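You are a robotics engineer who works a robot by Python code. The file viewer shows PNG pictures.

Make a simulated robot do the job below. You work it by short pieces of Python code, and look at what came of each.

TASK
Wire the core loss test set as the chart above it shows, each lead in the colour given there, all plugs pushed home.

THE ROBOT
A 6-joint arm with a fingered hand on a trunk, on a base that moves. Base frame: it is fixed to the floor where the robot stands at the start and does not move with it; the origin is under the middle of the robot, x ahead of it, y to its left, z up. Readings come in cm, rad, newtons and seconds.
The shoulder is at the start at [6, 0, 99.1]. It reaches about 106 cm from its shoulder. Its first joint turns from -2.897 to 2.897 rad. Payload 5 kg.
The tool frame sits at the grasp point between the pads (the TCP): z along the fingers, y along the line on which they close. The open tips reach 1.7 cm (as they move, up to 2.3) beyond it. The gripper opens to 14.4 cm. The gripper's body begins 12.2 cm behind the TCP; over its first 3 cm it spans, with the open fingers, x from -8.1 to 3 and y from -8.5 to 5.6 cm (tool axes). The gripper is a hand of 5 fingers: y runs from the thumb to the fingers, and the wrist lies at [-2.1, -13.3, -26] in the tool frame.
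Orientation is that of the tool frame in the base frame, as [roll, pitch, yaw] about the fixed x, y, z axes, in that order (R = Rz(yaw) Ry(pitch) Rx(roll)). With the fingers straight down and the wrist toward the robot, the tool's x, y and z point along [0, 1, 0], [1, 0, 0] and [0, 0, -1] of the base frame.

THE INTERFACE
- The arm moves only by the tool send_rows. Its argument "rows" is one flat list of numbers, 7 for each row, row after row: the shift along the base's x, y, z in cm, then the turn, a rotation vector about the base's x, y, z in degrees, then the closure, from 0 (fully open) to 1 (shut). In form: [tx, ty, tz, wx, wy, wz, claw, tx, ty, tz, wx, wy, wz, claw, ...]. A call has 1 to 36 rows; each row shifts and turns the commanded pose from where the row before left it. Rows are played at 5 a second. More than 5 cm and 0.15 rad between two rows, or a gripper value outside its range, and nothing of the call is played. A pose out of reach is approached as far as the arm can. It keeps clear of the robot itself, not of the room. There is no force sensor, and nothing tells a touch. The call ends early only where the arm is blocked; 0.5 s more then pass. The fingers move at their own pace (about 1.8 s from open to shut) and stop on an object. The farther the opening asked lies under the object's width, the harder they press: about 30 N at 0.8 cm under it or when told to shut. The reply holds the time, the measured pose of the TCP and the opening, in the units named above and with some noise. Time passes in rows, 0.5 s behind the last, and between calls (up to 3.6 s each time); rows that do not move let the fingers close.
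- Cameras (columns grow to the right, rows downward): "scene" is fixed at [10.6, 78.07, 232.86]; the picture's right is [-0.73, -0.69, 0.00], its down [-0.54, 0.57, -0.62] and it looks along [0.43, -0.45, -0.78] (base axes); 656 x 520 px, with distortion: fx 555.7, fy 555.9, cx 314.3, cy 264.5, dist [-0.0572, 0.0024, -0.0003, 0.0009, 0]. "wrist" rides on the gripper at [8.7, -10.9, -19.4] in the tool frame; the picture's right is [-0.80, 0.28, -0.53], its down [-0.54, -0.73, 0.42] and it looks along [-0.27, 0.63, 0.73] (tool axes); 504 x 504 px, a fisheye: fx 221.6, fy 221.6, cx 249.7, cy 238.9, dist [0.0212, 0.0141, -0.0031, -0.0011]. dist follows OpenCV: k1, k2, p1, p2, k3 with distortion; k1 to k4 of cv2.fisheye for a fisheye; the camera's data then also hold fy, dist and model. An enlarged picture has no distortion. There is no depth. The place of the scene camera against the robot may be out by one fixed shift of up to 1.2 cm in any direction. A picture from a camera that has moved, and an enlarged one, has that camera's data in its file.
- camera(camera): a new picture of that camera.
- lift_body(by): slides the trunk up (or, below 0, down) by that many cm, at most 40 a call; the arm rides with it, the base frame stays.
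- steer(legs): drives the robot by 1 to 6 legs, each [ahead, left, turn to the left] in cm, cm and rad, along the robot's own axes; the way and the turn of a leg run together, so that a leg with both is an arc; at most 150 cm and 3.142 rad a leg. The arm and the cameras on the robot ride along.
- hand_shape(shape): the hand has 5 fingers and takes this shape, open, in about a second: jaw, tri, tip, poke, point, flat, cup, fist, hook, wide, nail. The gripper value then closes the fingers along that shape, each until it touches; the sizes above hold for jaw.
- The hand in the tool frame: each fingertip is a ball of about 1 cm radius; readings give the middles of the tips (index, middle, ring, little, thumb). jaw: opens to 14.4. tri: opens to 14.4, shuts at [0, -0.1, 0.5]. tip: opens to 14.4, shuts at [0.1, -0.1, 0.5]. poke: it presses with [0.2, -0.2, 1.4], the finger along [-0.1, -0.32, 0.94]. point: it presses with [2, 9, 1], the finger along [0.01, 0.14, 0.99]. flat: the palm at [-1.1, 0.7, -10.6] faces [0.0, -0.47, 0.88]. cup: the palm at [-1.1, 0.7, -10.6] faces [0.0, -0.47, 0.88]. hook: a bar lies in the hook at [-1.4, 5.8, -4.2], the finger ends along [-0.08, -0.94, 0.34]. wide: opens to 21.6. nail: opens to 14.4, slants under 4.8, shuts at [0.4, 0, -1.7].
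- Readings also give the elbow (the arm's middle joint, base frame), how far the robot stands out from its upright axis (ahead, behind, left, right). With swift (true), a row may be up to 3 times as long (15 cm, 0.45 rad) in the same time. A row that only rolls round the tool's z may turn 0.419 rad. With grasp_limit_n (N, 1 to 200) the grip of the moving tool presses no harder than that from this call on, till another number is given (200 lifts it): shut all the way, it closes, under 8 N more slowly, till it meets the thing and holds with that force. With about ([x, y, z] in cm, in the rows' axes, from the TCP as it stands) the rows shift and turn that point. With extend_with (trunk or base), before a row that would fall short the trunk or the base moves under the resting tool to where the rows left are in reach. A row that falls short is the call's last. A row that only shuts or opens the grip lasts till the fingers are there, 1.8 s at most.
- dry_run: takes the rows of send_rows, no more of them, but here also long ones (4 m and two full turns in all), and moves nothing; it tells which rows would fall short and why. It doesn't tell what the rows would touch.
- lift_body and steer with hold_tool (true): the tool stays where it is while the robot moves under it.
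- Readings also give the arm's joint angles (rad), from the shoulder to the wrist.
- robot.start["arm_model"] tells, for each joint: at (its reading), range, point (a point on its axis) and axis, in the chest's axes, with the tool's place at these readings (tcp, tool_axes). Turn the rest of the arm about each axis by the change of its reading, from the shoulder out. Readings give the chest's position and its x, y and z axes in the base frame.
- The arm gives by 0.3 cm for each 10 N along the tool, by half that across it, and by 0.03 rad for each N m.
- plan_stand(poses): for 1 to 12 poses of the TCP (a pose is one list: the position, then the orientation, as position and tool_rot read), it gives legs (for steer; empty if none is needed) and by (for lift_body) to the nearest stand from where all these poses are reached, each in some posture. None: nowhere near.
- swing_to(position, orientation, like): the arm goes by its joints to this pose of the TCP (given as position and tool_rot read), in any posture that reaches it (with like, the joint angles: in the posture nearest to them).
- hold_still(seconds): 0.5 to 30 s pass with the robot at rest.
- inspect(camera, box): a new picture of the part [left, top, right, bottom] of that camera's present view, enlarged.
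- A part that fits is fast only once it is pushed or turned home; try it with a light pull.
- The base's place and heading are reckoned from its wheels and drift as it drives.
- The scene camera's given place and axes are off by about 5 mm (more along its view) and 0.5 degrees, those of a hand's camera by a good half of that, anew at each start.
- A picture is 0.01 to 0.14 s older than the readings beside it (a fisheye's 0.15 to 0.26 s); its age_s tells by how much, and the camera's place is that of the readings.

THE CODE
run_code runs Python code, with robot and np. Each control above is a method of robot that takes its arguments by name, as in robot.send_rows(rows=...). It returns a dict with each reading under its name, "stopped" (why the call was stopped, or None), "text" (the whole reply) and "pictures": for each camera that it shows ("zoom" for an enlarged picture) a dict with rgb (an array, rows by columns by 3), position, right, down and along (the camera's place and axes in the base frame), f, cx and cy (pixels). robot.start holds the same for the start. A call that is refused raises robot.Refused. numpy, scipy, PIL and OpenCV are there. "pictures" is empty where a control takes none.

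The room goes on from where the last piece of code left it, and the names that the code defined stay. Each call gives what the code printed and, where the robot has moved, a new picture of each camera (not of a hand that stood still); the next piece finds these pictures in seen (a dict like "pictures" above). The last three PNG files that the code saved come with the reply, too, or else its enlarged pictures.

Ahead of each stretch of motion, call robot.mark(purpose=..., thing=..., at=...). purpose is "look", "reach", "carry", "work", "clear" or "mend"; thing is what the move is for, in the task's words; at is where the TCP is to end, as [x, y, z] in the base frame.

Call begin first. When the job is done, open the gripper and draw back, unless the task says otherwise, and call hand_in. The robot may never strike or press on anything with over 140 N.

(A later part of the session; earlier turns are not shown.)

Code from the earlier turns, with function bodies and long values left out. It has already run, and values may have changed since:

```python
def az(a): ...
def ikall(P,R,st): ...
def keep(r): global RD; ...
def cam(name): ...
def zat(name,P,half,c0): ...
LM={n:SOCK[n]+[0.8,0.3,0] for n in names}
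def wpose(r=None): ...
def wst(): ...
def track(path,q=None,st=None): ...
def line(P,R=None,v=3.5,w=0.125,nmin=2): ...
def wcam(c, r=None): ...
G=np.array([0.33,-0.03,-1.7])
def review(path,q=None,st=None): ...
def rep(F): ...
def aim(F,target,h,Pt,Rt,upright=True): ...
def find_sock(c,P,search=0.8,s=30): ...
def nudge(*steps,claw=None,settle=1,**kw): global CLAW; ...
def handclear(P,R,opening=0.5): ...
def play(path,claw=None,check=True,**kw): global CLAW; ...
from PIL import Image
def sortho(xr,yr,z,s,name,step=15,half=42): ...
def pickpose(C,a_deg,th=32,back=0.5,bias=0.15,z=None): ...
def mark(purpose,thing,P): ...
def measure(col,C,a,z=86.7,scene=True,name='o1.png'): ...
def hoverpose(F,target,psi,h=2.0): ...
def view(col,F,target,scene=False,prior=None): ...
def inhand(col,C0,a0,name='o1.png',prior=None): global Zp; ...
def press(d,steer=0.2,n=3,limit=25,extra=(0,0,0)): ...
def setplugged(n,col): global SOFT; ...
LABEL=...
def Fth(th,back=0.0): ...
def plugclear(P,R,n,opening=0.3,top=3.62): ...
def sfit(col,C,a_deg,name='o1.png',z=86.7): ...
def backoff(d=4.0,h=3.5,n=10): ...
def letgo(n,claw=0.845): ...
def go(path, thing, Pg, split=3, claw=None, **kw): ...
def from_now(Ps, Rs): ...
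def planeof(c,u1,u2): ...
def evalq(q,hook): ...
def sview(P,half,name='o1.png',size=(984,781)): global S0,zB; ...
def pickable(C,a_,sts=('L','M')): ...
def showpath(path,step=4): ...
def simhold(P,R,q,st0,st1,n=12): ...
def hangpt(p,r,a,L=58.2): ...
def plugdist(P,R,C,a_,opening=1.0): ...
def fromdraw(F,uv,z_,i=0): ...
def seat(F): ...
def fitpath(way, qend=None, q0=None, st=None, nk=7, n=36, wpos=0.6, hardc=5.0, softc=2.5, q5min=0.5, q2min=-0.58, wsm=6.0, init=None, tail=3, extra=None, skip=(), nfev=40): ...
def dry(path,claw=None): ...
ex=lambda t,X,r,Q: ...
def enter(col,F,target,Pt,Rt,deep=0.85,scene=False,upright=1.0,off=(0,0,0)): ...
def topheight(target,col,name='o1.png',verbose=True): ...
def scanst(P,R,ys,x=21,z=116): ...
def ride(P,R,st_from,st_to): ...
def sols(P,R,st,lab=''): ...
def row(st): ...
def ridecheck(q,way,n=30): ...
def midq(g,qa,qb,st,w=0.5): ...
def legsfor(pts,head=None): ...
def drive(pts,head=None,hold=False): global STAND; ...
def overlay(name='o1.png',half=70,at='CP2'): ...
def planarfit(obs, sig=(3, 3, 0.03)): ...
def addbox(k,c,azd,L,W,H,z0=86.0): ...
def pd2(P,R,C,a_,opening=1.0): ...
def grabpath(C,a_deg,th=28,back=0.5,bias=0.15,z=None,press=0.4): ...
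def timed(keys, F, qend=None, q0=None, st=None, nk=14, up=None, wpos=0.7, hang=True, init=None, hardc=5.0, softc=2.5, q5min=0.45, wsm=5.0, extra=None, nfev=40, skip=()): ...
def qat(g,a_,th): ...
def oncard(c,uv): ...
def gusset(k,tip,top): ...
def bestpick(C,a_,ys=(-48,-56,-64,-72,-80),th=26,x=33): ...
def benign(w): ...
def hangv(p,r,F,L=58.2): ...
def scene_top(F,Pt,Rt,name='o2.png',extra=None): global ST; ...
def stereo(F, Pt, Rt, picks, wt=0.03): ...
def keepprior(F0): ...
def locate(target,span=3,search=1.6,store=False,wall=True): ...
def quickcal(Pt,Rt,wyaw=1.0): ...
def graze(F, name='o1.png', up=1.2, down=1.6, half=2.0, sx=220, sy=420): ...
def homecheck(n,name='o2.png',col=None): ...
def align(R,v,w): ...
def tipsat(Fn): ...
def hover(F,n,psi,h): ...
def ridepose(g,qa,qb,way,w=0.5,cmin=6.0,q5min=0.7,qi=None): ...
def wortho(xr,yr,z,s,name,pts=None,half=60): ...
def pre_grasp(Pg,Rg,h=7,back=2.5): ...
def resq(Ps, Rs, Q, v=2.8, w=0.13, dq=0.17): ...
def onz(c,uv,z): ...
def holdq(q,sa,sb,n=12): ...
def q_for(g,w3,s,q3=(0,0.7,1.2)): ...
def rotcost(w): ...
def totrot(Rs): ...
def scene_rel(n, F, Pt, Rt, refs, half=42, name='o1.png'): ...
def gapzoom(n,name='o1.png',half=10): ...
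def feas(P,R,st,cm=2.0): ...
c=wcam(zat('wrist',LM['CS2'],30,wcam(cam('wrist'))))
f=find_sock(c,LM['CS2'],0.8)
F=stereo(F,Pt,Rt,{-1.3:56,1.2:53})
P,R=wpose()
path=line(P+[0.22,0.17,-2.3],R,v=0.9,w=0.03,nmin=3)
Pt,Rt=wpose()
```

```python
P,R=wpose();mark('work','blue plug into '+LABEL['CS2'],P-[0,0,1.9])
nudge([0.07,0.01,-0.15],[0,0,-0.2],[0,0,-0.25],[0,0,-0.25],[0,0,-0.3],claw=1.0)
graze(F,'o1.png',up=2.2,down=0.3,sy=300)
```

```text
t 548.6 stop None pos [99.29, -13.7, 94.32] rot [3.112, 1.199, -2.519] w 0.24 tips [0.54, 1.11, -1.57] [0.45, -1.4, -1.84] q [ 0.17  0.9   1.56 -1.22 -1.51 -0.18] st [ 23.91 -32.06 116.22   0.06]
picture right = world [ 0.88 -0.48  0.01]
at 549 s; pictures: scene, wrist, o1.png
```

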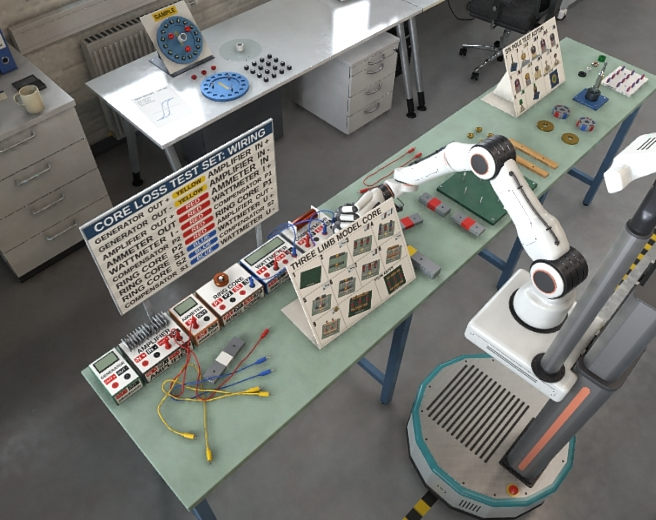

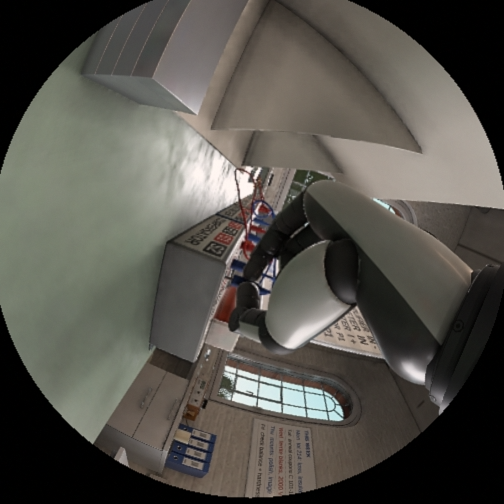

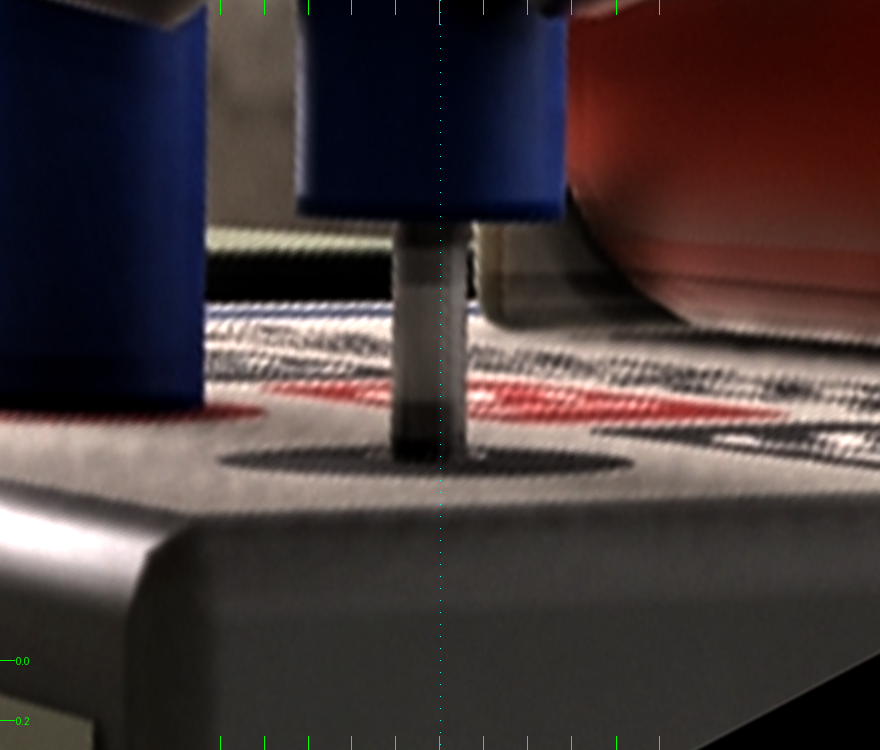

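```python
def seatit(n,gap,over=0.85,pull=1.15):
    press(gap+over,steer=0.05,n=5,limit=28);I1=homecheck(n,None);gapzoom(n,'o1.png');z1=RD['position'][2]
    return I1
def pulltest(n,I1,pull=1.15):
    nudge([0,0,pull*.55],[0,0,pull*.45],claw=1.0);I2=homecheck(n,None);gapzoom(n,'o3.png')
    Image.fromarray(np.hstack([np.array(I1),np.array(I2)])).resize((1200,600)).save('o2.png')
z0=RD['position'][2];I1=seatit('CS2',0.8)
if z0-RD['position'][2]>0.7: pulltest('CS2',I1)
else: I1.save('o2.png')
```

```text
t 550.1 stop None pos [99.31, -13.66, 93.31] rot [3.105, 1.205, -2.528] w 0.14 tips [0.54, 1.11, -1.57] [0.21, -1.23, -1.77] q [ 0.17  0.93  1.54 -1.21 -1.52 -0.19] st [ 23.82 -32.22 116.1    0.06]
camera over panel -0.11
t 551.0 stop None pos [99.33, -13.64, 93.49] rot [3.1, 1.202, -2.532] w 0.06 tips [0.56, 1.09, -1.47] [0.32, -1.39, -1.8] q [ 0.17  0.92  1.55 -1.21 -1.51 -0.19] st [ 23.96 -32.17 116.09   0.06]
camera over panel 0.11
at 551 s; pictures: scene, wrist, o1.png, o3.png, o2.png
```

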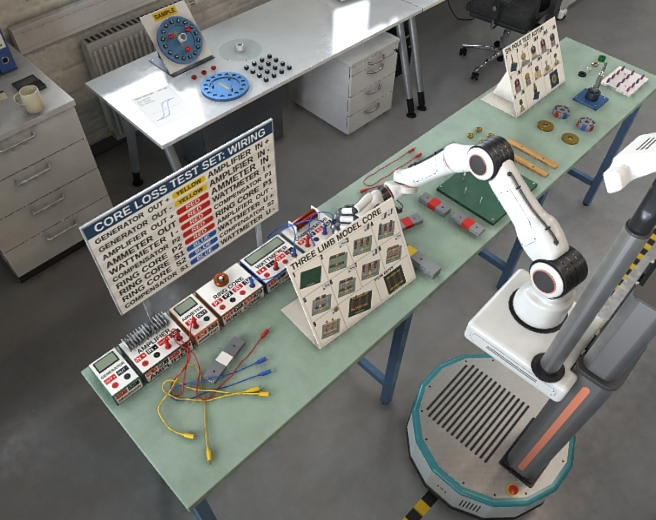

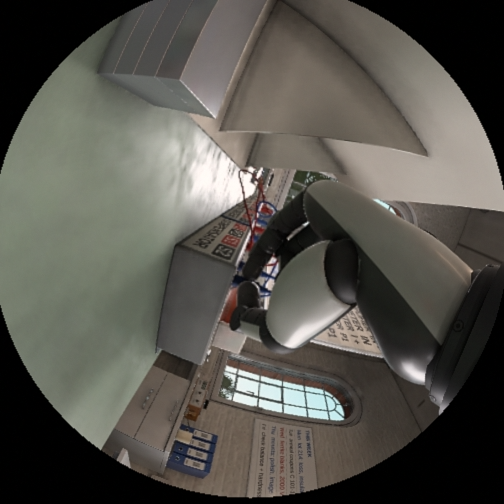

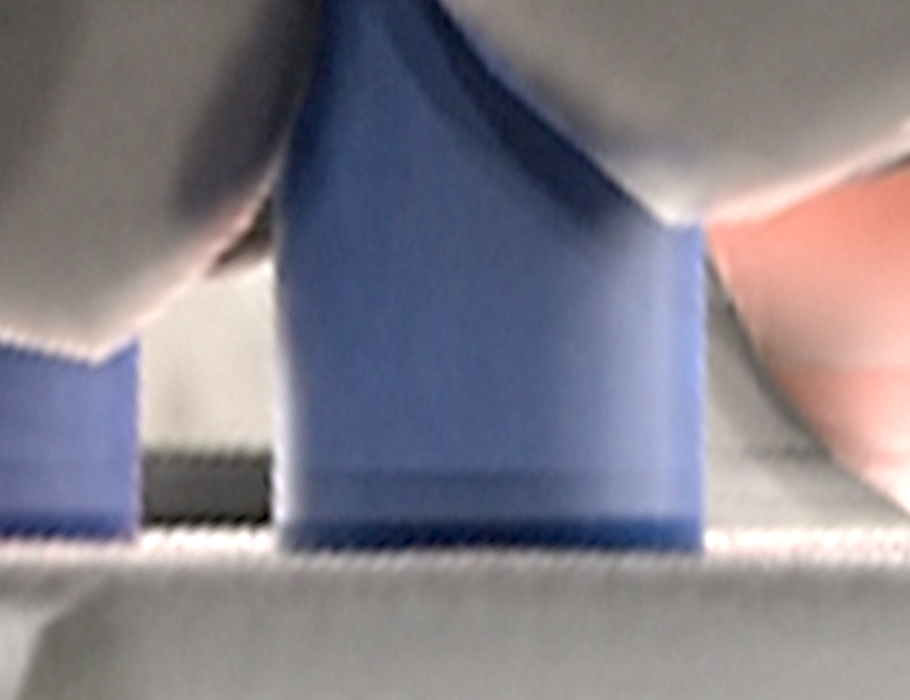

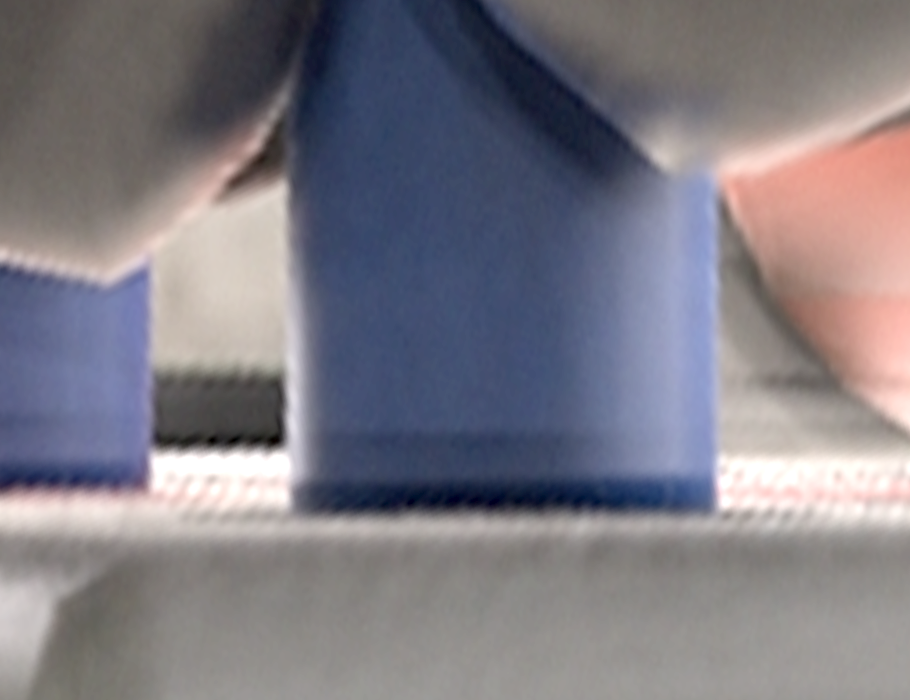

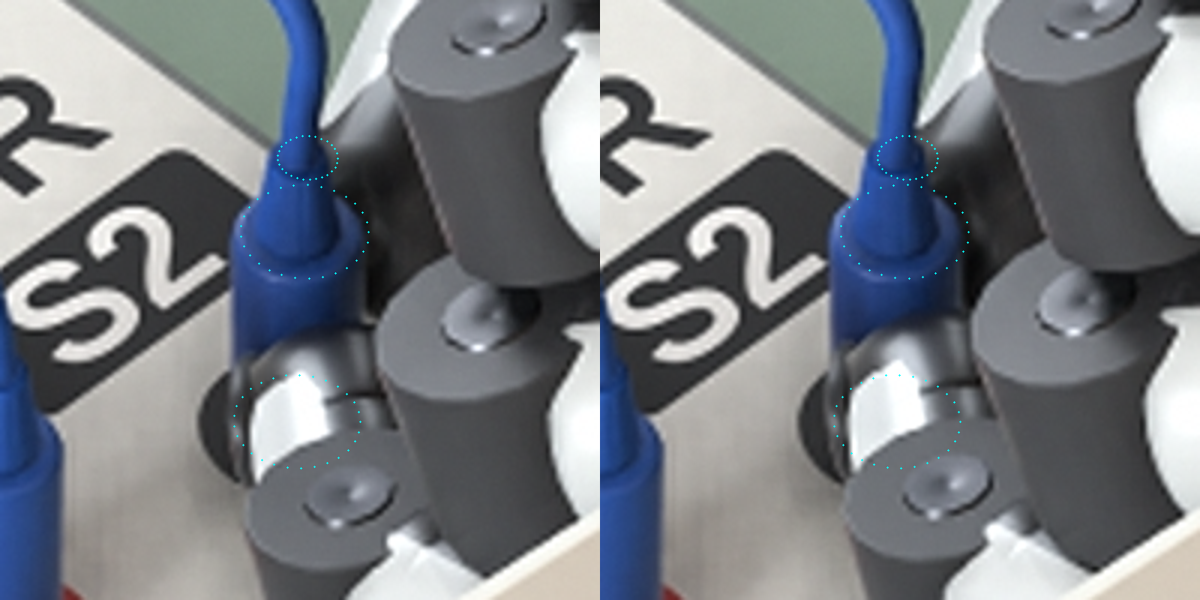

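```python
setplugged('CS2','b');Fq=Fth(23,0.15)
def table(n,psis,others):
    print(n)
    for psi in psis:
        P,R=hoverpose(Fq,n,psi,-1.4);o,pl=handclear(P,R,0.4)
        print('  ',psi,{k:round(float(v),1) for k,v in o.items() if v<3 and k[0]!='p' and k!='boxes'},'box %.1f'%o['boxes'],{k:round(float(plugclear(P,R,k)[0]),1) for k in others})
table('RP2',(70,75,80,85,90,100,110,120,130,140,150),('RP1','MO','MI','AO-','RS1'))
table('RS1',(70,75,80,90,100,110,120,130,140,150),('RP2','RP1','MO','MI','RS2'))
table('U+',(60,65,70,75,80,85),('I-','I+','RS2','RS1','RP2','U-'))
table('I+',(70,80,90,100),('RS2','RS1','RP2','RP1','I-'))
table('RP1',(70,80,90,100,110,120,130),('MO','MI','AO-','AO+','RP2'))
table('MO',(75,80,85,90,100,130,140,150),('MI','AO-','AO+','AI-','RP1'))
```

```text
RP2
   70 {'toroid': 0.6} box 0.3 {'RP1': 0.5, 'MO': -0.1, 'MI': 0.7, 'AO-': 2.3, 'RS1': 3.1}
   75 {'toroid': 1.1} box 0.9 {'RP1': 0.3, 'MO': 0.5, 'MI': 0.8, 'AO-': 4.0, 'RS1': 3.2}
   80 {'toroid': 1.5} box 0.9 {'RP1': 0.1, 'MO': 0.9, 'MI': 1.1, 'AO-': 4.8, 'RS1': 3.3}
   85 {'toroid': 1.8} box 0.9 {'RP1': 0.0, 'MO': 0.6, 'MI': 1.5, 'AO-': 5.2, 'RS1': 3.5}
   90 {'toroid': 2.1} box 0.9 {'RP1': -0.1, 'MO': 0.5, 'MI': 1.3, 'AO-': 5.8, 'RS1': 3.5}
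   100 {'toroid': 2.8} box 0.9 {'RP1': -0.1, 'MO': 0.8, 'MI': 1.8, 'AO-': 6.8, 'RS1': 3.2}
   110 {} box 0.9 {'RP1': 0.1, 'MO': -0.4, 'MI': 3.0, 'AO-': 7.8, 'RS1': 2.9}
   120 {} box 0.9 {'RP1': -0.2, 'MO': -0.3, 'MI': 3.2, 'AO-': 9.0, 'RS1': 2.6}
   130 {} box 0.9 {'RP1': -0.8, 'MO': 0.8, 'MI': 3.9, 'AO-': 9.5, 'RS1': 2.3}
   140 {} box 0.9 {'RP1': -1.4, 'MO': 1.2, 'MI': 5.0, 'AO-': 10.5, 'RS1': 1.9}
   150 {} box 0.9 {'RP1': -1.4, 'MO': 1.5, 'MI': 5.3, 'AO-': 11.4, 'RS1': 1.3}
RS1
   70 {'toroid': -0.6} box 0.3 {'RP2': 0.5, 'RP1': 0.9, 'MO': 0.7, 'MI': 2.9, 'RS2': 3.1}
   75 {'toroid': -0.6} box 0.9 {'RP2': 0.3, 'RP1': 1.3, 'MO': 0.8, 'MI': 3.3, 'RS2': 3.2}
   80 {'toroid': -0.6} box 0.9 {'RP2': 0.1, 'RP1': 1.8, 'MO': 1.1, 'MI': 3.5, 'RS2': 3.3}
   90 {'toroid': -0.3} box 0.9 {'RP2': -0.1, 'RP1': 1.5, 'MO': 1.3, 'MI': 4.5, 'RS2': 3.5}
   100 {'toroid': 0.7} box 0.9 {'RP2': -0.1, 'RP1': 0.7, 'MO': 1.8, 'MI': 4.9, 'RS2': 3.2}
   110 {'toroid': 1.9} box 0.9 {'RP2': 0.1, 'RP1': -0.3, 'MO': 3.0, 'MI': 6.0, 'RS2': 2.9}
   120 {'toroid': 2.9} box 0.9 {'RP2': -0.2, 'RP1': -0.8, 'MO': 3.2, 'MI': 7.0, 'RS2': 2.6}
   130 {} box 0.9 {'RP2': -0.8, 'RP1': -0.9, 'MO': 3.9, 'MI': 7.5, 'RS2': 2.3}
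   140 {} box 0.9 {'RP2': -1.4, 'RP1': -0.9, 'MO': 5.0, 'MI': 8.6, 'RS2': 1.9}
   150 {'card': 1.3} box 0.9 {'RP2': -1.4, 'RP1': -0.3, 'MO': 5.3, 'MI': 9.3, 'RS2': 1.3}
U+
   60 {} box -0.6 {'I-': 0.9, 'I+': 0.6, 'RS2': 1.2, 'RS1': 2.4, 'RP2': -0.6, 'U-': 2.8}
   65 {} box -0.6 {'I-': 0.7, 'I+': 0.7, 'RS2': 1.1, 'RS1': 2.7, 'RP2': 0.4, 'U-': 3.0}
   70 {} box 0.3 {'I-': 0.5, 'I+': 0.9, 'RS2': 0.7, 'RS1': 2.9, 'RP2': 2.0, 'U-': 3.1}
   75 {} box 0.9 {'I-': 0.3, 'I+': 1.3, 'RS2': 0.8, 'RS1': 3.3, 'RP2': 3.9, 'U-': 3.2}
   80 {} box 0.9 {'I-': 0.1, 'I+': 1.8, 'RS2': 1.1, 'RS1': 3.5, 'RP2': 5.7, 'U-': 3.3}
   85 {} box 0.9 {'I-': 0.0, 'I+': 1.6, 'RS2': 1.5, 'RS1': 3.9, 'RP2': 6.7, 'U-': 3.5}
I+
   70 {'toroid': 2.3} box 0.3 {'RS2': 2.0, 'RS1': -0.1, 'RP2': 0.7, 'RP1': 2.9, 'I-': 3.1}
   80 {'toroid': 1.8} box 0.9 {'RS2': 1.6, 'RS1': 0.9, 'RP2': 1.1, 'RP1': 3.5, 'I-': 3.3}
   90 {'toroid': 2.0} box 0.9 {'RS2': 1.4, 'RS1': 0.5, 'RP2': 1.3, 'RP1': 4.5, 'I-': 3.5}
   100 {} box 0.9 {'RS2': 1.4, 'RS1': 0.8, 'RP2': 1.8, 'RP1': 4.9, 'I-': 3.2}
RP1
   70 {} box 0.3 {'MO': 2.0, 'MI': -0.1, 'AO-': 1.8, 'AO+': 2.3, 'RP2': 3.1}
   80 {} box 0.9 {'MO': 1.6, 'MI': 0.9, 'AO-': 2.1, 'AO+': 4.8, 'RP2': 3.3}
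   90 {} box 0.9 {'MO': 1.4, 'MI': 0.5, 'AO-': 2.9, 'AO+': 5.8, 'RP2': 3.5}
   100 {} box 0.9 {'MO': 1.4, 'MI': 0.8, 'AO-': 3.3, 'AO+': 6.8, 'RP2': 3.2}
   110 {} box 0.9 {'MO': 0.9, 'MI': -0.4, 'AO-': 4.4, 'AO+': 7.8, 'RP2': 2.9}
   120 {} box 0.9 {'MO': 0.3, 'MI': -0.3, 'AO-': 5.1, 'AO+': 9.0, 'RP2': 2.6}
   130 {} box 0.9 {'MO': -0.5, 'MI': 0.8, 'AO-': 5.7, 'AO+': 9.5, 'RP2': 2.3}
MO
   75 {'sink': 1.1} box 0.9 {'MI': 0.3, 'AO-': 0.5, 'AO+': 0.8, 'AI-': 3.3, 'RP1': 5.2}
   80 {'sink': 1.0} box 0.9 {'MI': 0.1, 'AO-': 0.9, 'AO+': 1.1, 'AI-': 3.5, 'RP1': 5.3}
   85 {'sink': 1.2} box 0.9 {'MI': 0.0, 'AO-': 0.6, 'AO+': 1.5, 'AI-': 3.9, 'RP1': 5.5}
   90 {'sink': 1.6} box 0.9 {'MI': -0.1, 'AO-': 0.5, 'AO+': 1.3, 'AI-': 4.5, 'RP1': 5.5}
   100 {'sink': 2.3} box 0.9 {'MI': -0.1, 'AO-': 0.8, 'AO+': 1.8, 'AI-': 4.9, 'RP1': 5.2}
   130 {} box 0.9 {'MI': -0.8, 'AO-': 0.8, 'AO+': 3.9, 'AI-': 7.5, 'RP1': 3.8}
   140 {} box 0.9 {'MI': -1.4, 'AO-': 1.2, 'AO+': 5.0, 'AI-': 8.6, 'RP1': 3.0}
   150 {} box 0.9 {'MI': -1.4, 'AO-': 1.5, 'AO+': 5.3, 'AI-': 9.3, 'RP1': 2.1}
at 551 s; pictures: none, as the robot has not moved
```

```python
sortho((74,99),(38,66),86.3,38,'o1.png',step=8,half=27)
sortho((58,100),(10,74),86.3,16,'o2.png')
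sortho((84,112),(-85,-38),86.3,22,'o3.png')
```

```text
at 551 s; pictures: o1.png, o2.png, o3.png
```

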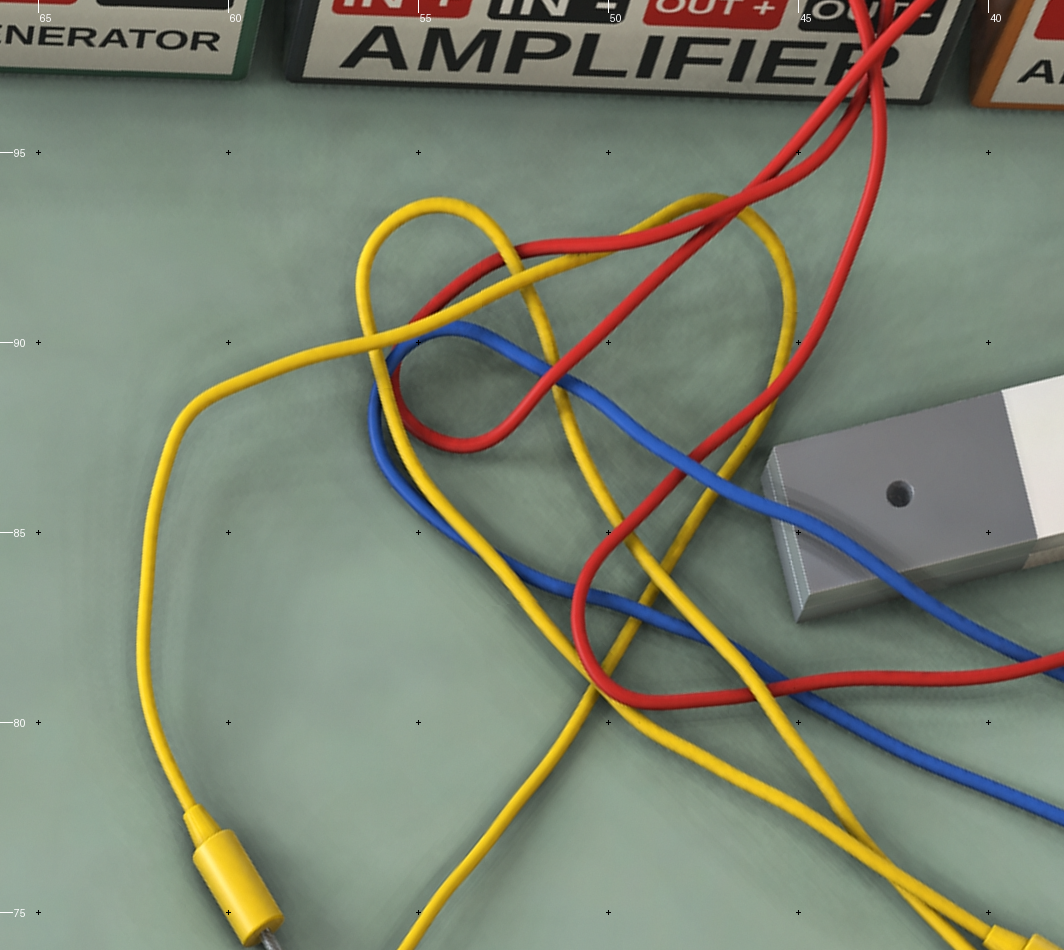

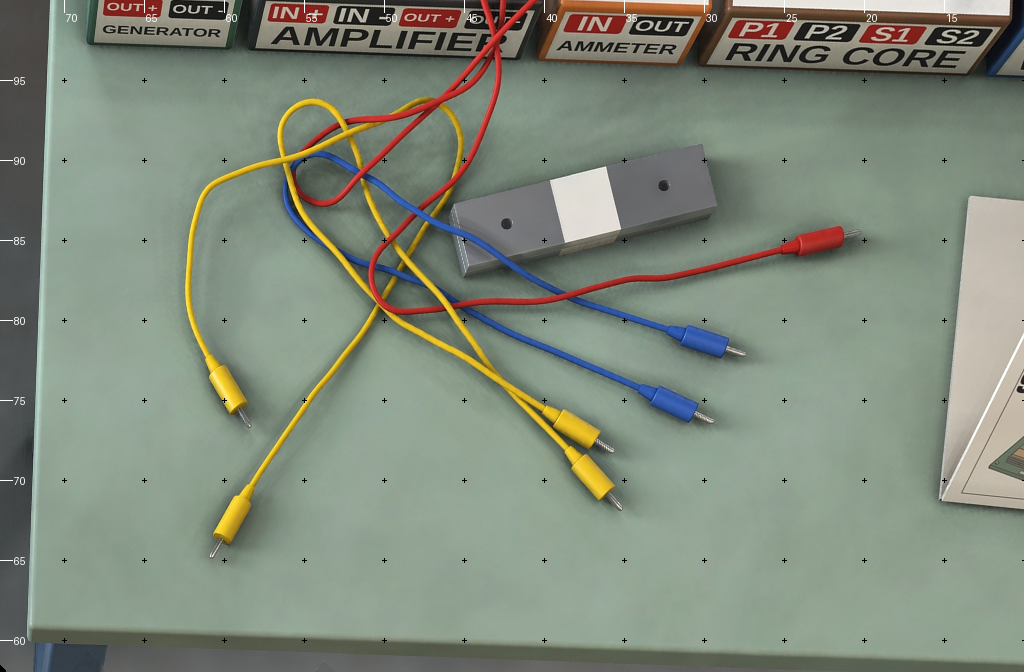

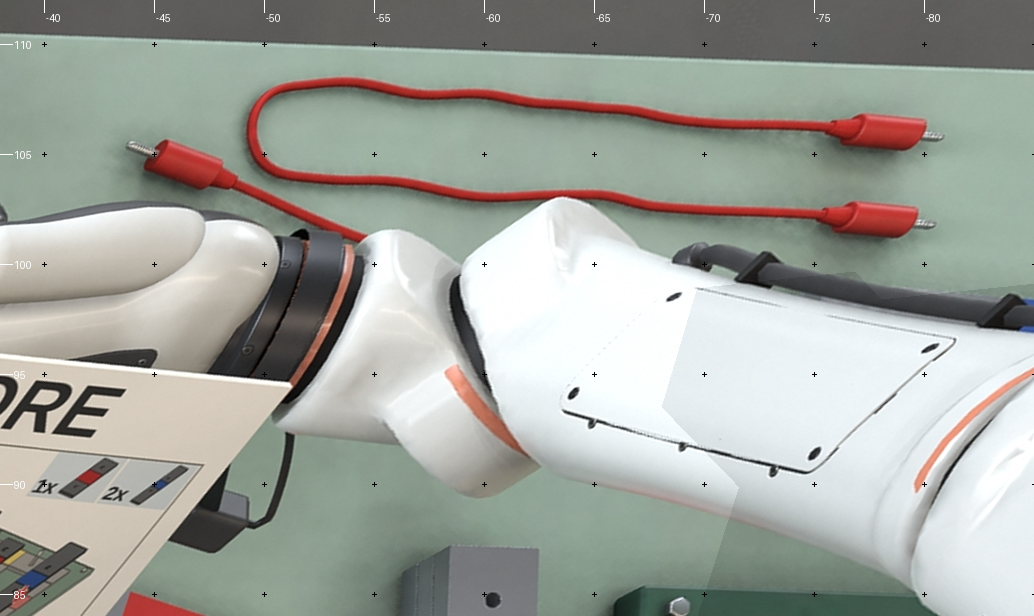

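```python
st=wst();CA=np.array([104.15,-46.3,86.6]);CB=np.array([100.4,-44.9,86.6])
for lab,C_,O_ in (('nA',CA,CB),('nB',CB,CA)):
  for a_ in (47,58,70,82,93,100):
    for back in (0.5,):
      P,R=pickpose(C_,a_,27,back,0.0);qs=[q for q in ikall(P,R,st) if q[4]<0];print(lab,a_,pd2(P,R,O_,70,0.85),[q.round(2).tolist() for q in qs])
sL=[21,40,116,0];sols(*hoverpose(Fq,'MO',76,2.6),sL,'MO')
```

```text
nA 47 body -0.54(7) cone 1.03 pin 0.11 [[0.22, 0.86, 1.56, -0.16, -0.07, 0.89]]
nA 58 body -0.54(7) cone 0.38 pin 0.67 [[0.28, 0.89, 1.5, -1.46, -0.21, 2.08]]
nA 70 body -0.53(7) cone -0.13 pin 1.38 [[0.33, 0.94, 1.4, -1.71, -0.43, 2.26]]
nA 82 body -0.36(7) cone -0.23 pin 1.99 [[0.37, 1.02, 1.24, -1.84, -0.66, 2.34]]
nA 93 body 0.21(7) cone -0.06 pin 2.43 [[0.39, 1.12, 1.05, -1.9, -0.89, 2.4]]
nA 100 body 0.57(12) cone 0.29 pin 2.71 [[0.4, 1.2, 0.89, -1.92, -1.05, 2.45]]
nB 47 body 0.44(15) cone 0.57 pin 2.30 [[0.22, 0.78, 1.72, 0.01, -0.16, 0.76]]
nB 58 body 0.14(1) cone 0.44 pin 1.92 [[0.28, 0.8, 1.67, -1.04, -0.23, 1.67]]
nB 70 body 0.06(1) cone 0.44 pin 1.42 [[0.33, 0.85, 1.57, -1.49, -0.41, 2.02]]
nB 82 body 0.05(15) cone 0.78 pin 0.94 [[0.37, 0.92, 1.44, -1.7, -0.62, 2.16]]
nB 93 body 0.05(1) cone 1.28 pin 0.59 [[0.4, 1.0, 1.28, -1.81, -0.83, 2.24]]
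nB 100 body 0.06(1) cone 1.41 pin 0.48 [[0.4, 1.07, 1.15, -1.86, -0.97, 2.29]]
MO [([-0.28, 1.0, 1.23, 2.17, -1.49, -1.85], ('chart', 5.0)), ([-0.28, 1.0, 1.23, -1.84, 1.49, 0.43], ('chart', 5.0))]
at 551 s; pictures: none, as the robot has not moved
```

```python
Fn=sfit('r',(104.15,-46.3),70,'o1.png',z=86.6);CA=Fn['C'].copy()
Pg,Rg=pickpose(CA,95,27,0.3,0.0);Pp=pre_grasp(Pg,Rg,7,1.5);qe=[q for q in ikall(Pp,Rg,st) if q[4]<0][0];print(qe)
pre=backoff(2.5,4.5);Qp,ok=track(list(zip(*pre)));q1=Qp[-1];print(ok,q1,pre[0][-1]+pre[1][-1]@G)
Ps,Rs,Q=fitpath([[96,-30,104],[101,-42,102]],qe,q0=q1,nk=8,q5min=0.6,wpos=0.35,softc=3.0,extra=rotcost(12))
Ps,Rs=pre[0]+Ps[1:],pre[1]+Rs[1:]
path=resq(*from_now(Ps,Rs),Q,v=3.2,dq=0.19);review(path);showpath(path,2);print(len(path),dry(path,0.86))
```

```text
r [104.32 -46.13  86.6 ] az 69.8 [66] [0.25]
[ 0.41  1.05  0.99 -1.96 -1.02  2.55]
True [ 0.2   0.8   1.64 -1.23 -1.54 -0.15] [ 94.03 -22.08  98.19]
cost 26.9 pos err 0.1
ok True 25 / 25 qend [ 0.41  1.05  0.99 -1.96 -1.02  2.55] min|q5| 1.02 maxstep [0.02 0.06 0.05 0.06 0.03 0.15] lim 0.45 {'card': 5.8, 'boxes': 1.2, 'bench': 4.7, 'coil': 4.4, 'top': 6.7, 'bar4': 2.4, 'bar5': 6.2, 'gusR': 5.4, 'pCS1': 2.1, 'pCS2': -0.0}
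[ 96. -21.  94.] [214. -69.] [ 0.18  0.91  1.56 -1.22 -1.52 -0.18]
[ 94. -22.  98.] [213. -68.] [ 0.2   0.79  1.65 -1.23 -1.54 -0.12]
[ 95. -25. 101.] [205. -61.] [ 0.23  0.74  1.66 -1.23 -1.5   0.12]
[ 95. -27. 103.] [195. -53.] [ 0.26  0.69  1.65 -1.24 -1.46  0.36]
[ 96. -30. 104.] [184. -44.] [ 0.29  0.67  1.62 -1.27 -1.41  0.61]
[ 97. -33. 104.] [171. -33.] [ 0.32  0.68  1.57 -1.32 -1.34  0.85]
[ 98. -36. 104.] [157. -20.] [ 0.35  0.7   1.5  -1.39 -1.28  1.1 ]
[100. -39. 104.] [144.  -7.] [ 0.38  0.75  1.42 -1.47 -1.21  1.35]
[101. -42. 102.] [130.   4.] [ 0.39  0.81  1.32 -1.57 -1.15  1.61]
[102. -44. 100.] [119.  14.] [ 0.4   0.87  1.23 -1.68 -1.09  1.88]
[103. -46.  98.] [108.  21.] [ 0.41  0.95  1.12 -1.8  -1.05  2.17]
[104. -47.  95.] [98. 26.] [ 0.41  1.02  1.03 -1.92 -1.03  2.45]
[104. -48.  94.] [95. 27.] [ 0.41  1.05  0.99 -1.96 -1.02  2.55]
25 True
at 551 s; pictures: scene, wrist, o1.png
```

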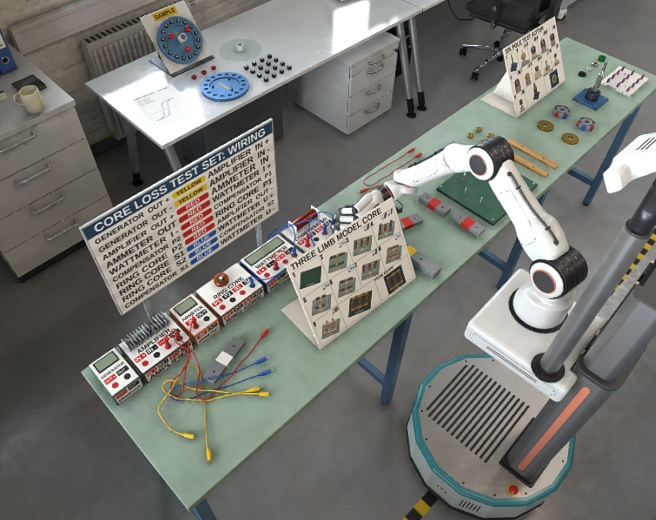

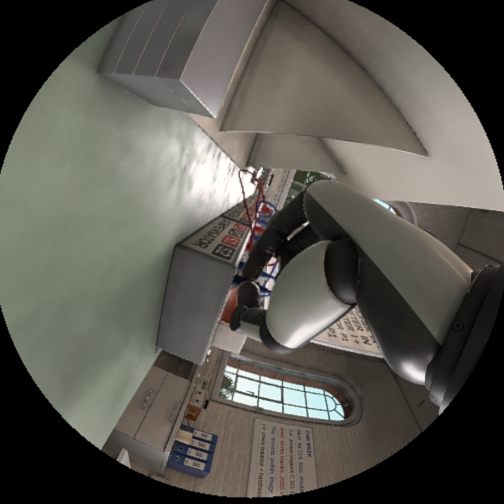

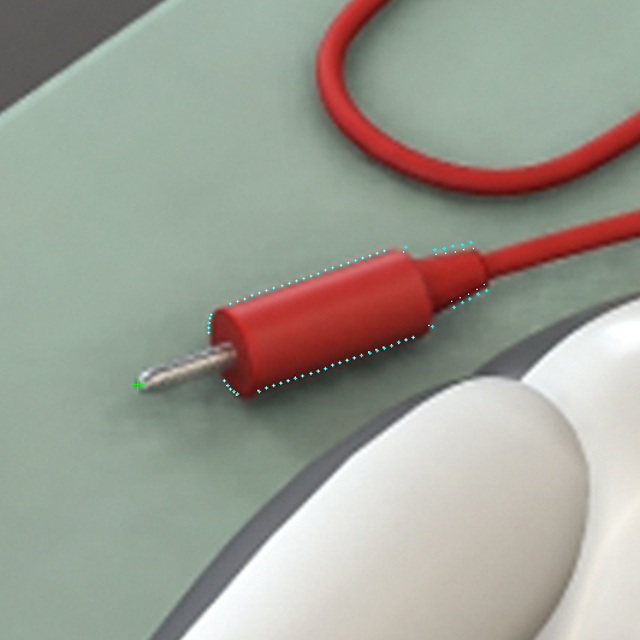

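```python
letgo('CS2')
path=resq(*from_now(Ps,Rs),Q,v=3.2,dq=0.19)
go(path,'red lead for '+LABEL['MO'],Pg,claw=0.845)
Fm=measure('r',CA,az(70),86.5,scene=False);Fo=measure('r',CB,az(70),86.5,scene=False,name='o2.png');sview([96,-12,94],50,'o3.png')
```

```text
t 552.7 stop None pos [99.28, -13.75, 93.72] rot [3.105, 1.202, -2.526] w 2.25 tips [0.47, 2.23, -1.48] [0.27, -2.27, -1.74] q [ 0.17  0.92  1.55 -1.22 -1.51 -0.18] st [ 23.92 -32.19 116.12   0.06]
t 558.3 stop None pos [107.94, -41.0, 92.94] rot [3.141, -0.47, 1.714] w 2.25 tips [0.47, 2.23, -1.48] [0.27, -2.27, -1.74] q [ 0.41  1.05  0.99 -1.96 -1.02  2.55] st [ 24.   -32.17 116.18   0.06]
  err [ 0.17 -0.04  0.03] [-1. -1.  1.] rows 26
r C [104.72 -45.93  86.5 ] a [0.35 0.94 0.  ] az 69.8 [42] [0.29]
r C [100.91 -44.64  86.5 ] a [ 0.39  0.92 -0.  ] az 67.3 [68] [0.58]
at 558 s; pictures: scene, wrist, o1.png, o2.png, o3.png
```

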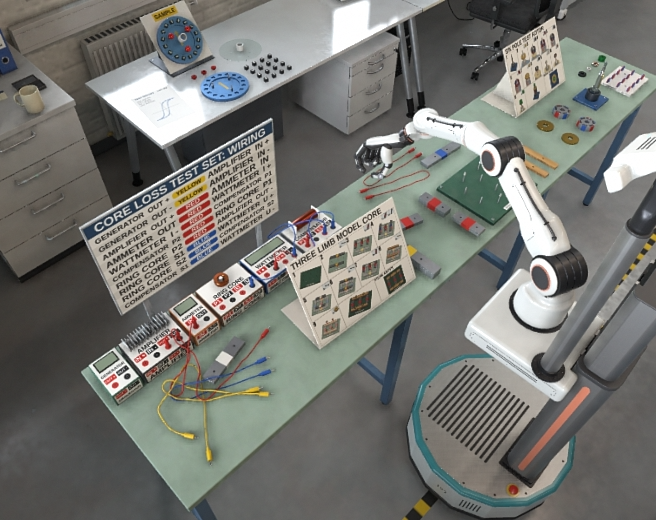

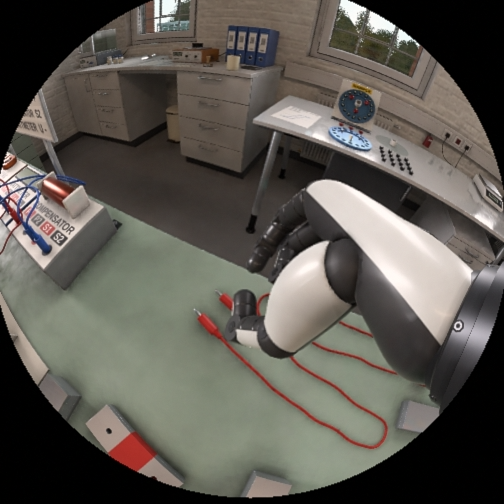

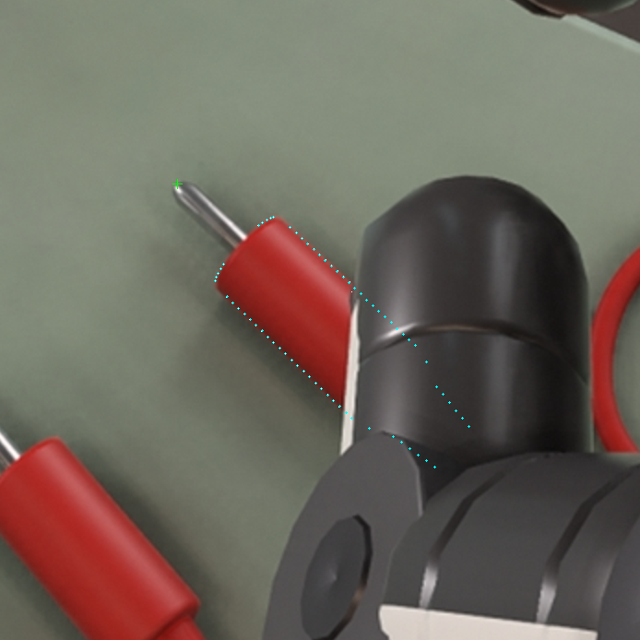

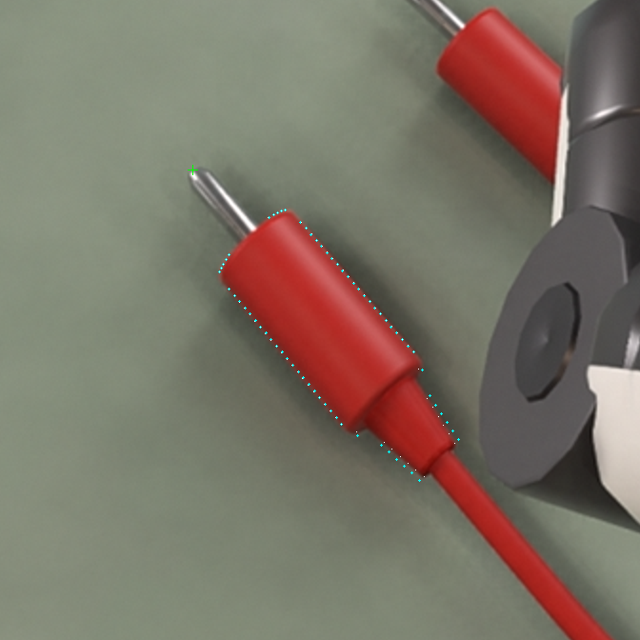

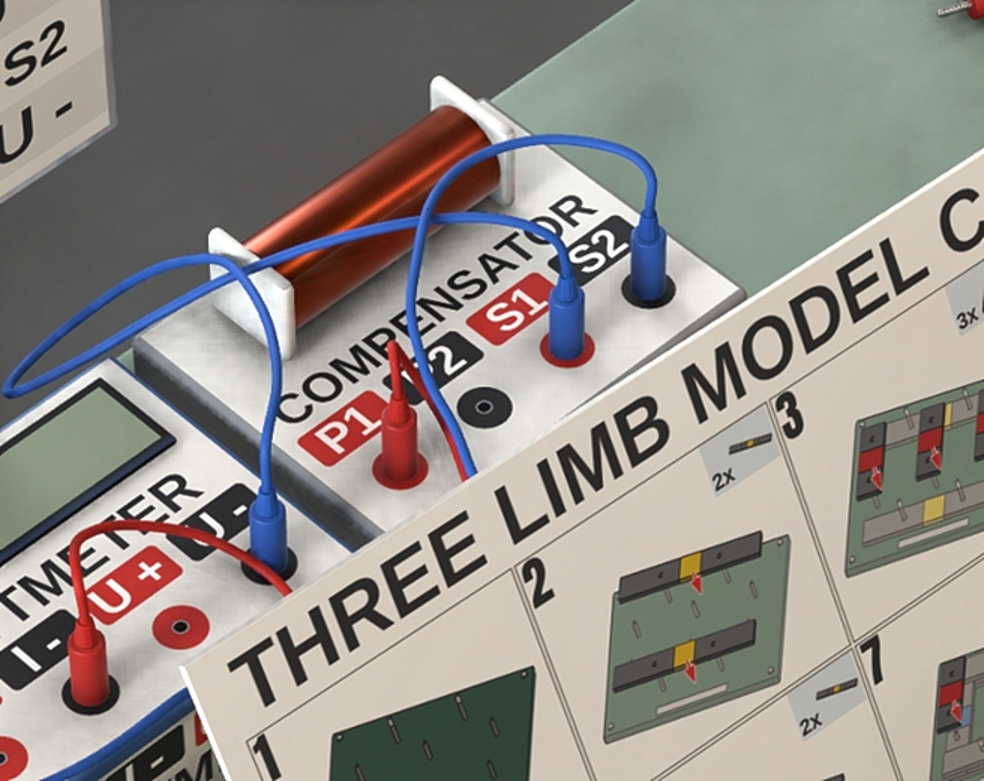

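```python
Fm=measure('r',Fm['C'],Fm['a'],86.35,scene=False);Fo=measure('r',Fo['C'],Fo['a'],86.35,scene=False,name='o2.png')
for a_,back,bias in ((95,0.3,0),(95,0.5,0),(95,0.5,-0.15),(98,0.5,-0.1)):
    P,R=pickpose(Fm['C'],a_,27,back,bias,z=87.15);print(a_,back,bias,'other:',pd2(P,R,Fo['C'],67.3,0.9),'| own:',pd2(P,R,Fm['C'],69.8,0.9))
```

```text
r C [104.78 -45.9   86.35] a [0.35 0.94 0.  ] az 69.6 [42] [0.53]
r C [100.95 -44.61  86.35] a [ 0.39  0.92 -0.  ] az 67.3 [68] [0.79]
95 0.3 0 other: body 0.05(7) cone -0.16 pin 2.17 | own: body 0.46(6) cone 0.79 pin 1.07
95 0.5 0 other: body 0.22(7) cone -0.05 pin 2.36 | own: body 0.39(6) cone 0.71 pin 1.21
95 0.5 -0.15 other: body 0.23(7) cone -0.08 pin 2.39 | own: body 0.26(6) cone 0.59 pin 1.31
98 0.5 -0.1 other: body 0.40(7) cone 0.10 pin 2.49 | own: body 0.24(6) cone 0.56 pin 1.20
at 558 s; pictures: o1.png, o2.png
```

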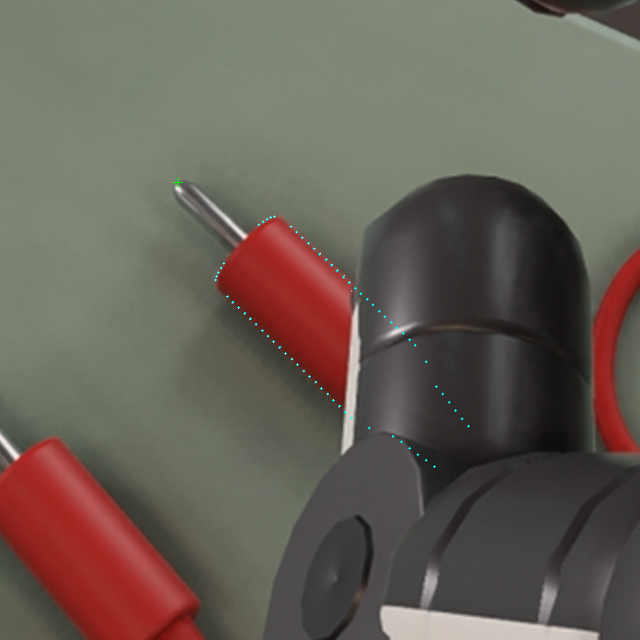

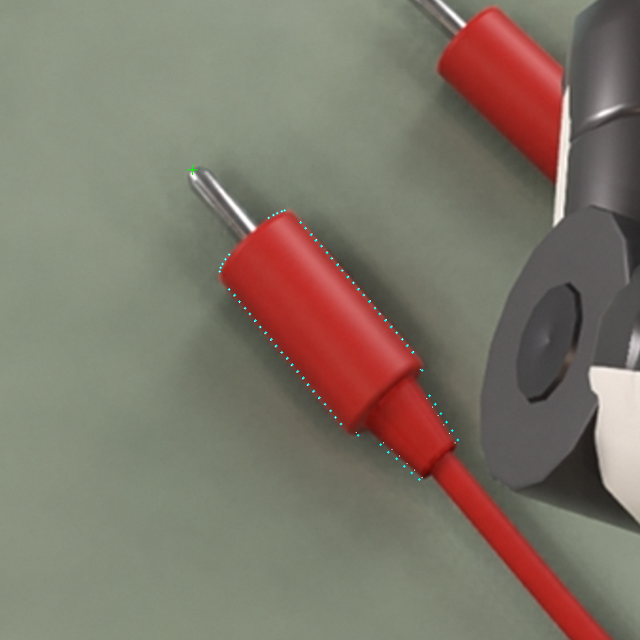

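```python
Cg=np.array([104.72,-45.93,86.5]);path=grabpath(Cg,96,27,0.5,-0.05,press=0.6);review(path);assert dry(path,0.85)
play(path+[path[-1]],0.845);Fm['C']=Cg;tipsat(Fm)
Image.fromarray(zat('wrist',Cg+[-1,0,0],42,wcam(cam('wrist')))['rgb']).resize((800,800),Image.BICUBIC).save('o1.png')
```

```text
ok True 7 / 7 qend [ 0.39  1.18  0.95 -1.92 -0.96  2.44] min|q5| 0.96 maxstep [0.01 0.03 0.01 0.01 0.02 0.02] lim 0.46 {'bench': -0.3, 'top': 1.8}
t 560.0 stop None pos [107.99, -39.5, 85.48] rot [3.14, -0.467, 1.723] w 2.25 tips [0.4, 2.16, -1.63] [0.32, -2.34, -1.78] q [ 0.39  1.17  0.97 -1.92 -0.95  2.43] st [ 23.96 -32.16 116.19   0.06]
  err [-0.03 -0.04  0.17] [-4. -2. -8.] rows 8
[106.92 -46.16  87.01] along 0.55 side 2.15 up 0.51
[102.46 -46.73  87.11] along -1.54 side -1.84 up 0.61
at 560 s; pictures: scene, wrist, o1.png
```

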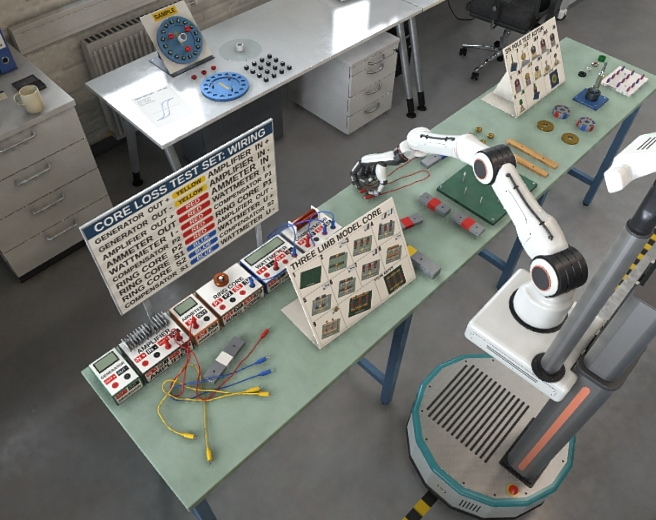

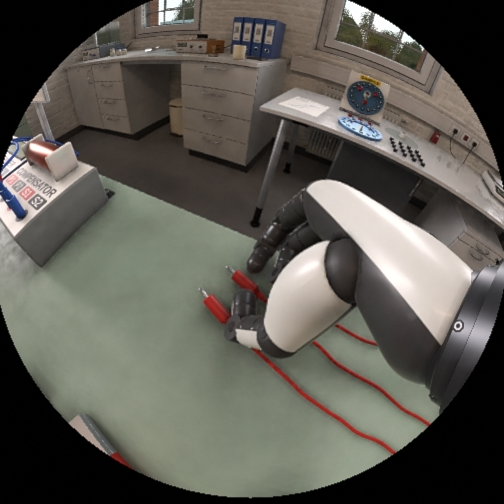

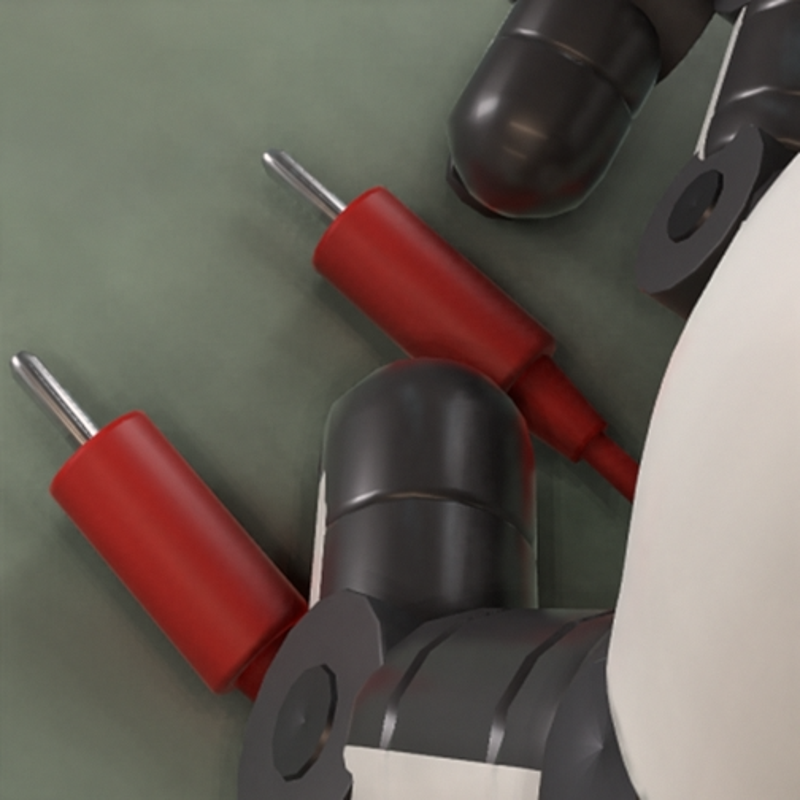

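```python
nudge([0,0.2,0],[0,0,0],claw=1.0,settle=0,grasp_limit_n=5)
nudge([0,0,0],claw=1.0,settle=1,grasp_limit_n=15)
mark('carry','red lead to '+LABEL['MO'],LM['MO']+[0,0,3])
nudge(*[[0,0,.8]]*4,claw=1.0)
F=inhand('r',Fth(28,.1)['C'],Fth(28,.1)['a']);seat(F)
```

```text
t 561.0 stop None pos [107.92, -39.37, 85.48] rot [-3.139, -0.466, 1.723] w 1.0 tips [0.54, 1.26, -1.5] [0.42, -1.69, -1.73] q [ 0.39  1.16  0.98 -1.92 -0.94  2.43] st [ 23.97 -32.17 116.18   0.06]
t 561.9 stop None pos [107.92, -39.32, 85.32] rot [-3.139, -0.466, 1.723] w 0.59 tips [0.43, 1.07, -1.69] [0.42, -1.41, -1.86] q [ 0.39  1.16  0.98 -1.92 -0.94  2.43] st [ 23.97 -32.17 116.18   0.06]
t 563.4 stop None pos [107.86, -39.24, 88.47] rot [-3.141, -0.465, 1.73] w 0.47 tips [0.56, 1.11, -1.57] [0.28, -1.58, -1.8] q [ 0.39  1.11  0.99 -1.93 -0.97  2.47] st [ 24.01 -32.17 116.18   0.06]
C [ 0.4  -0.14 -1.03] a [ 0.91 -0.01  0.42] theta 24.6 tip [ 2.9  -0.17  0.11] rms 0.16 {'side': 25, 'rel': 12, 'pin': 15, 'tip': 1, 'front': 18, 'frontp': 11, 'rear': 1, 'rearin': 15} [ 2.28  4.27  1.66 -0.09]
tips along/perp (index, thumb) [-0.09, 0.56, -0.41, 0.65]
at 563 s; pictures: scene, wrist, o1.png
```

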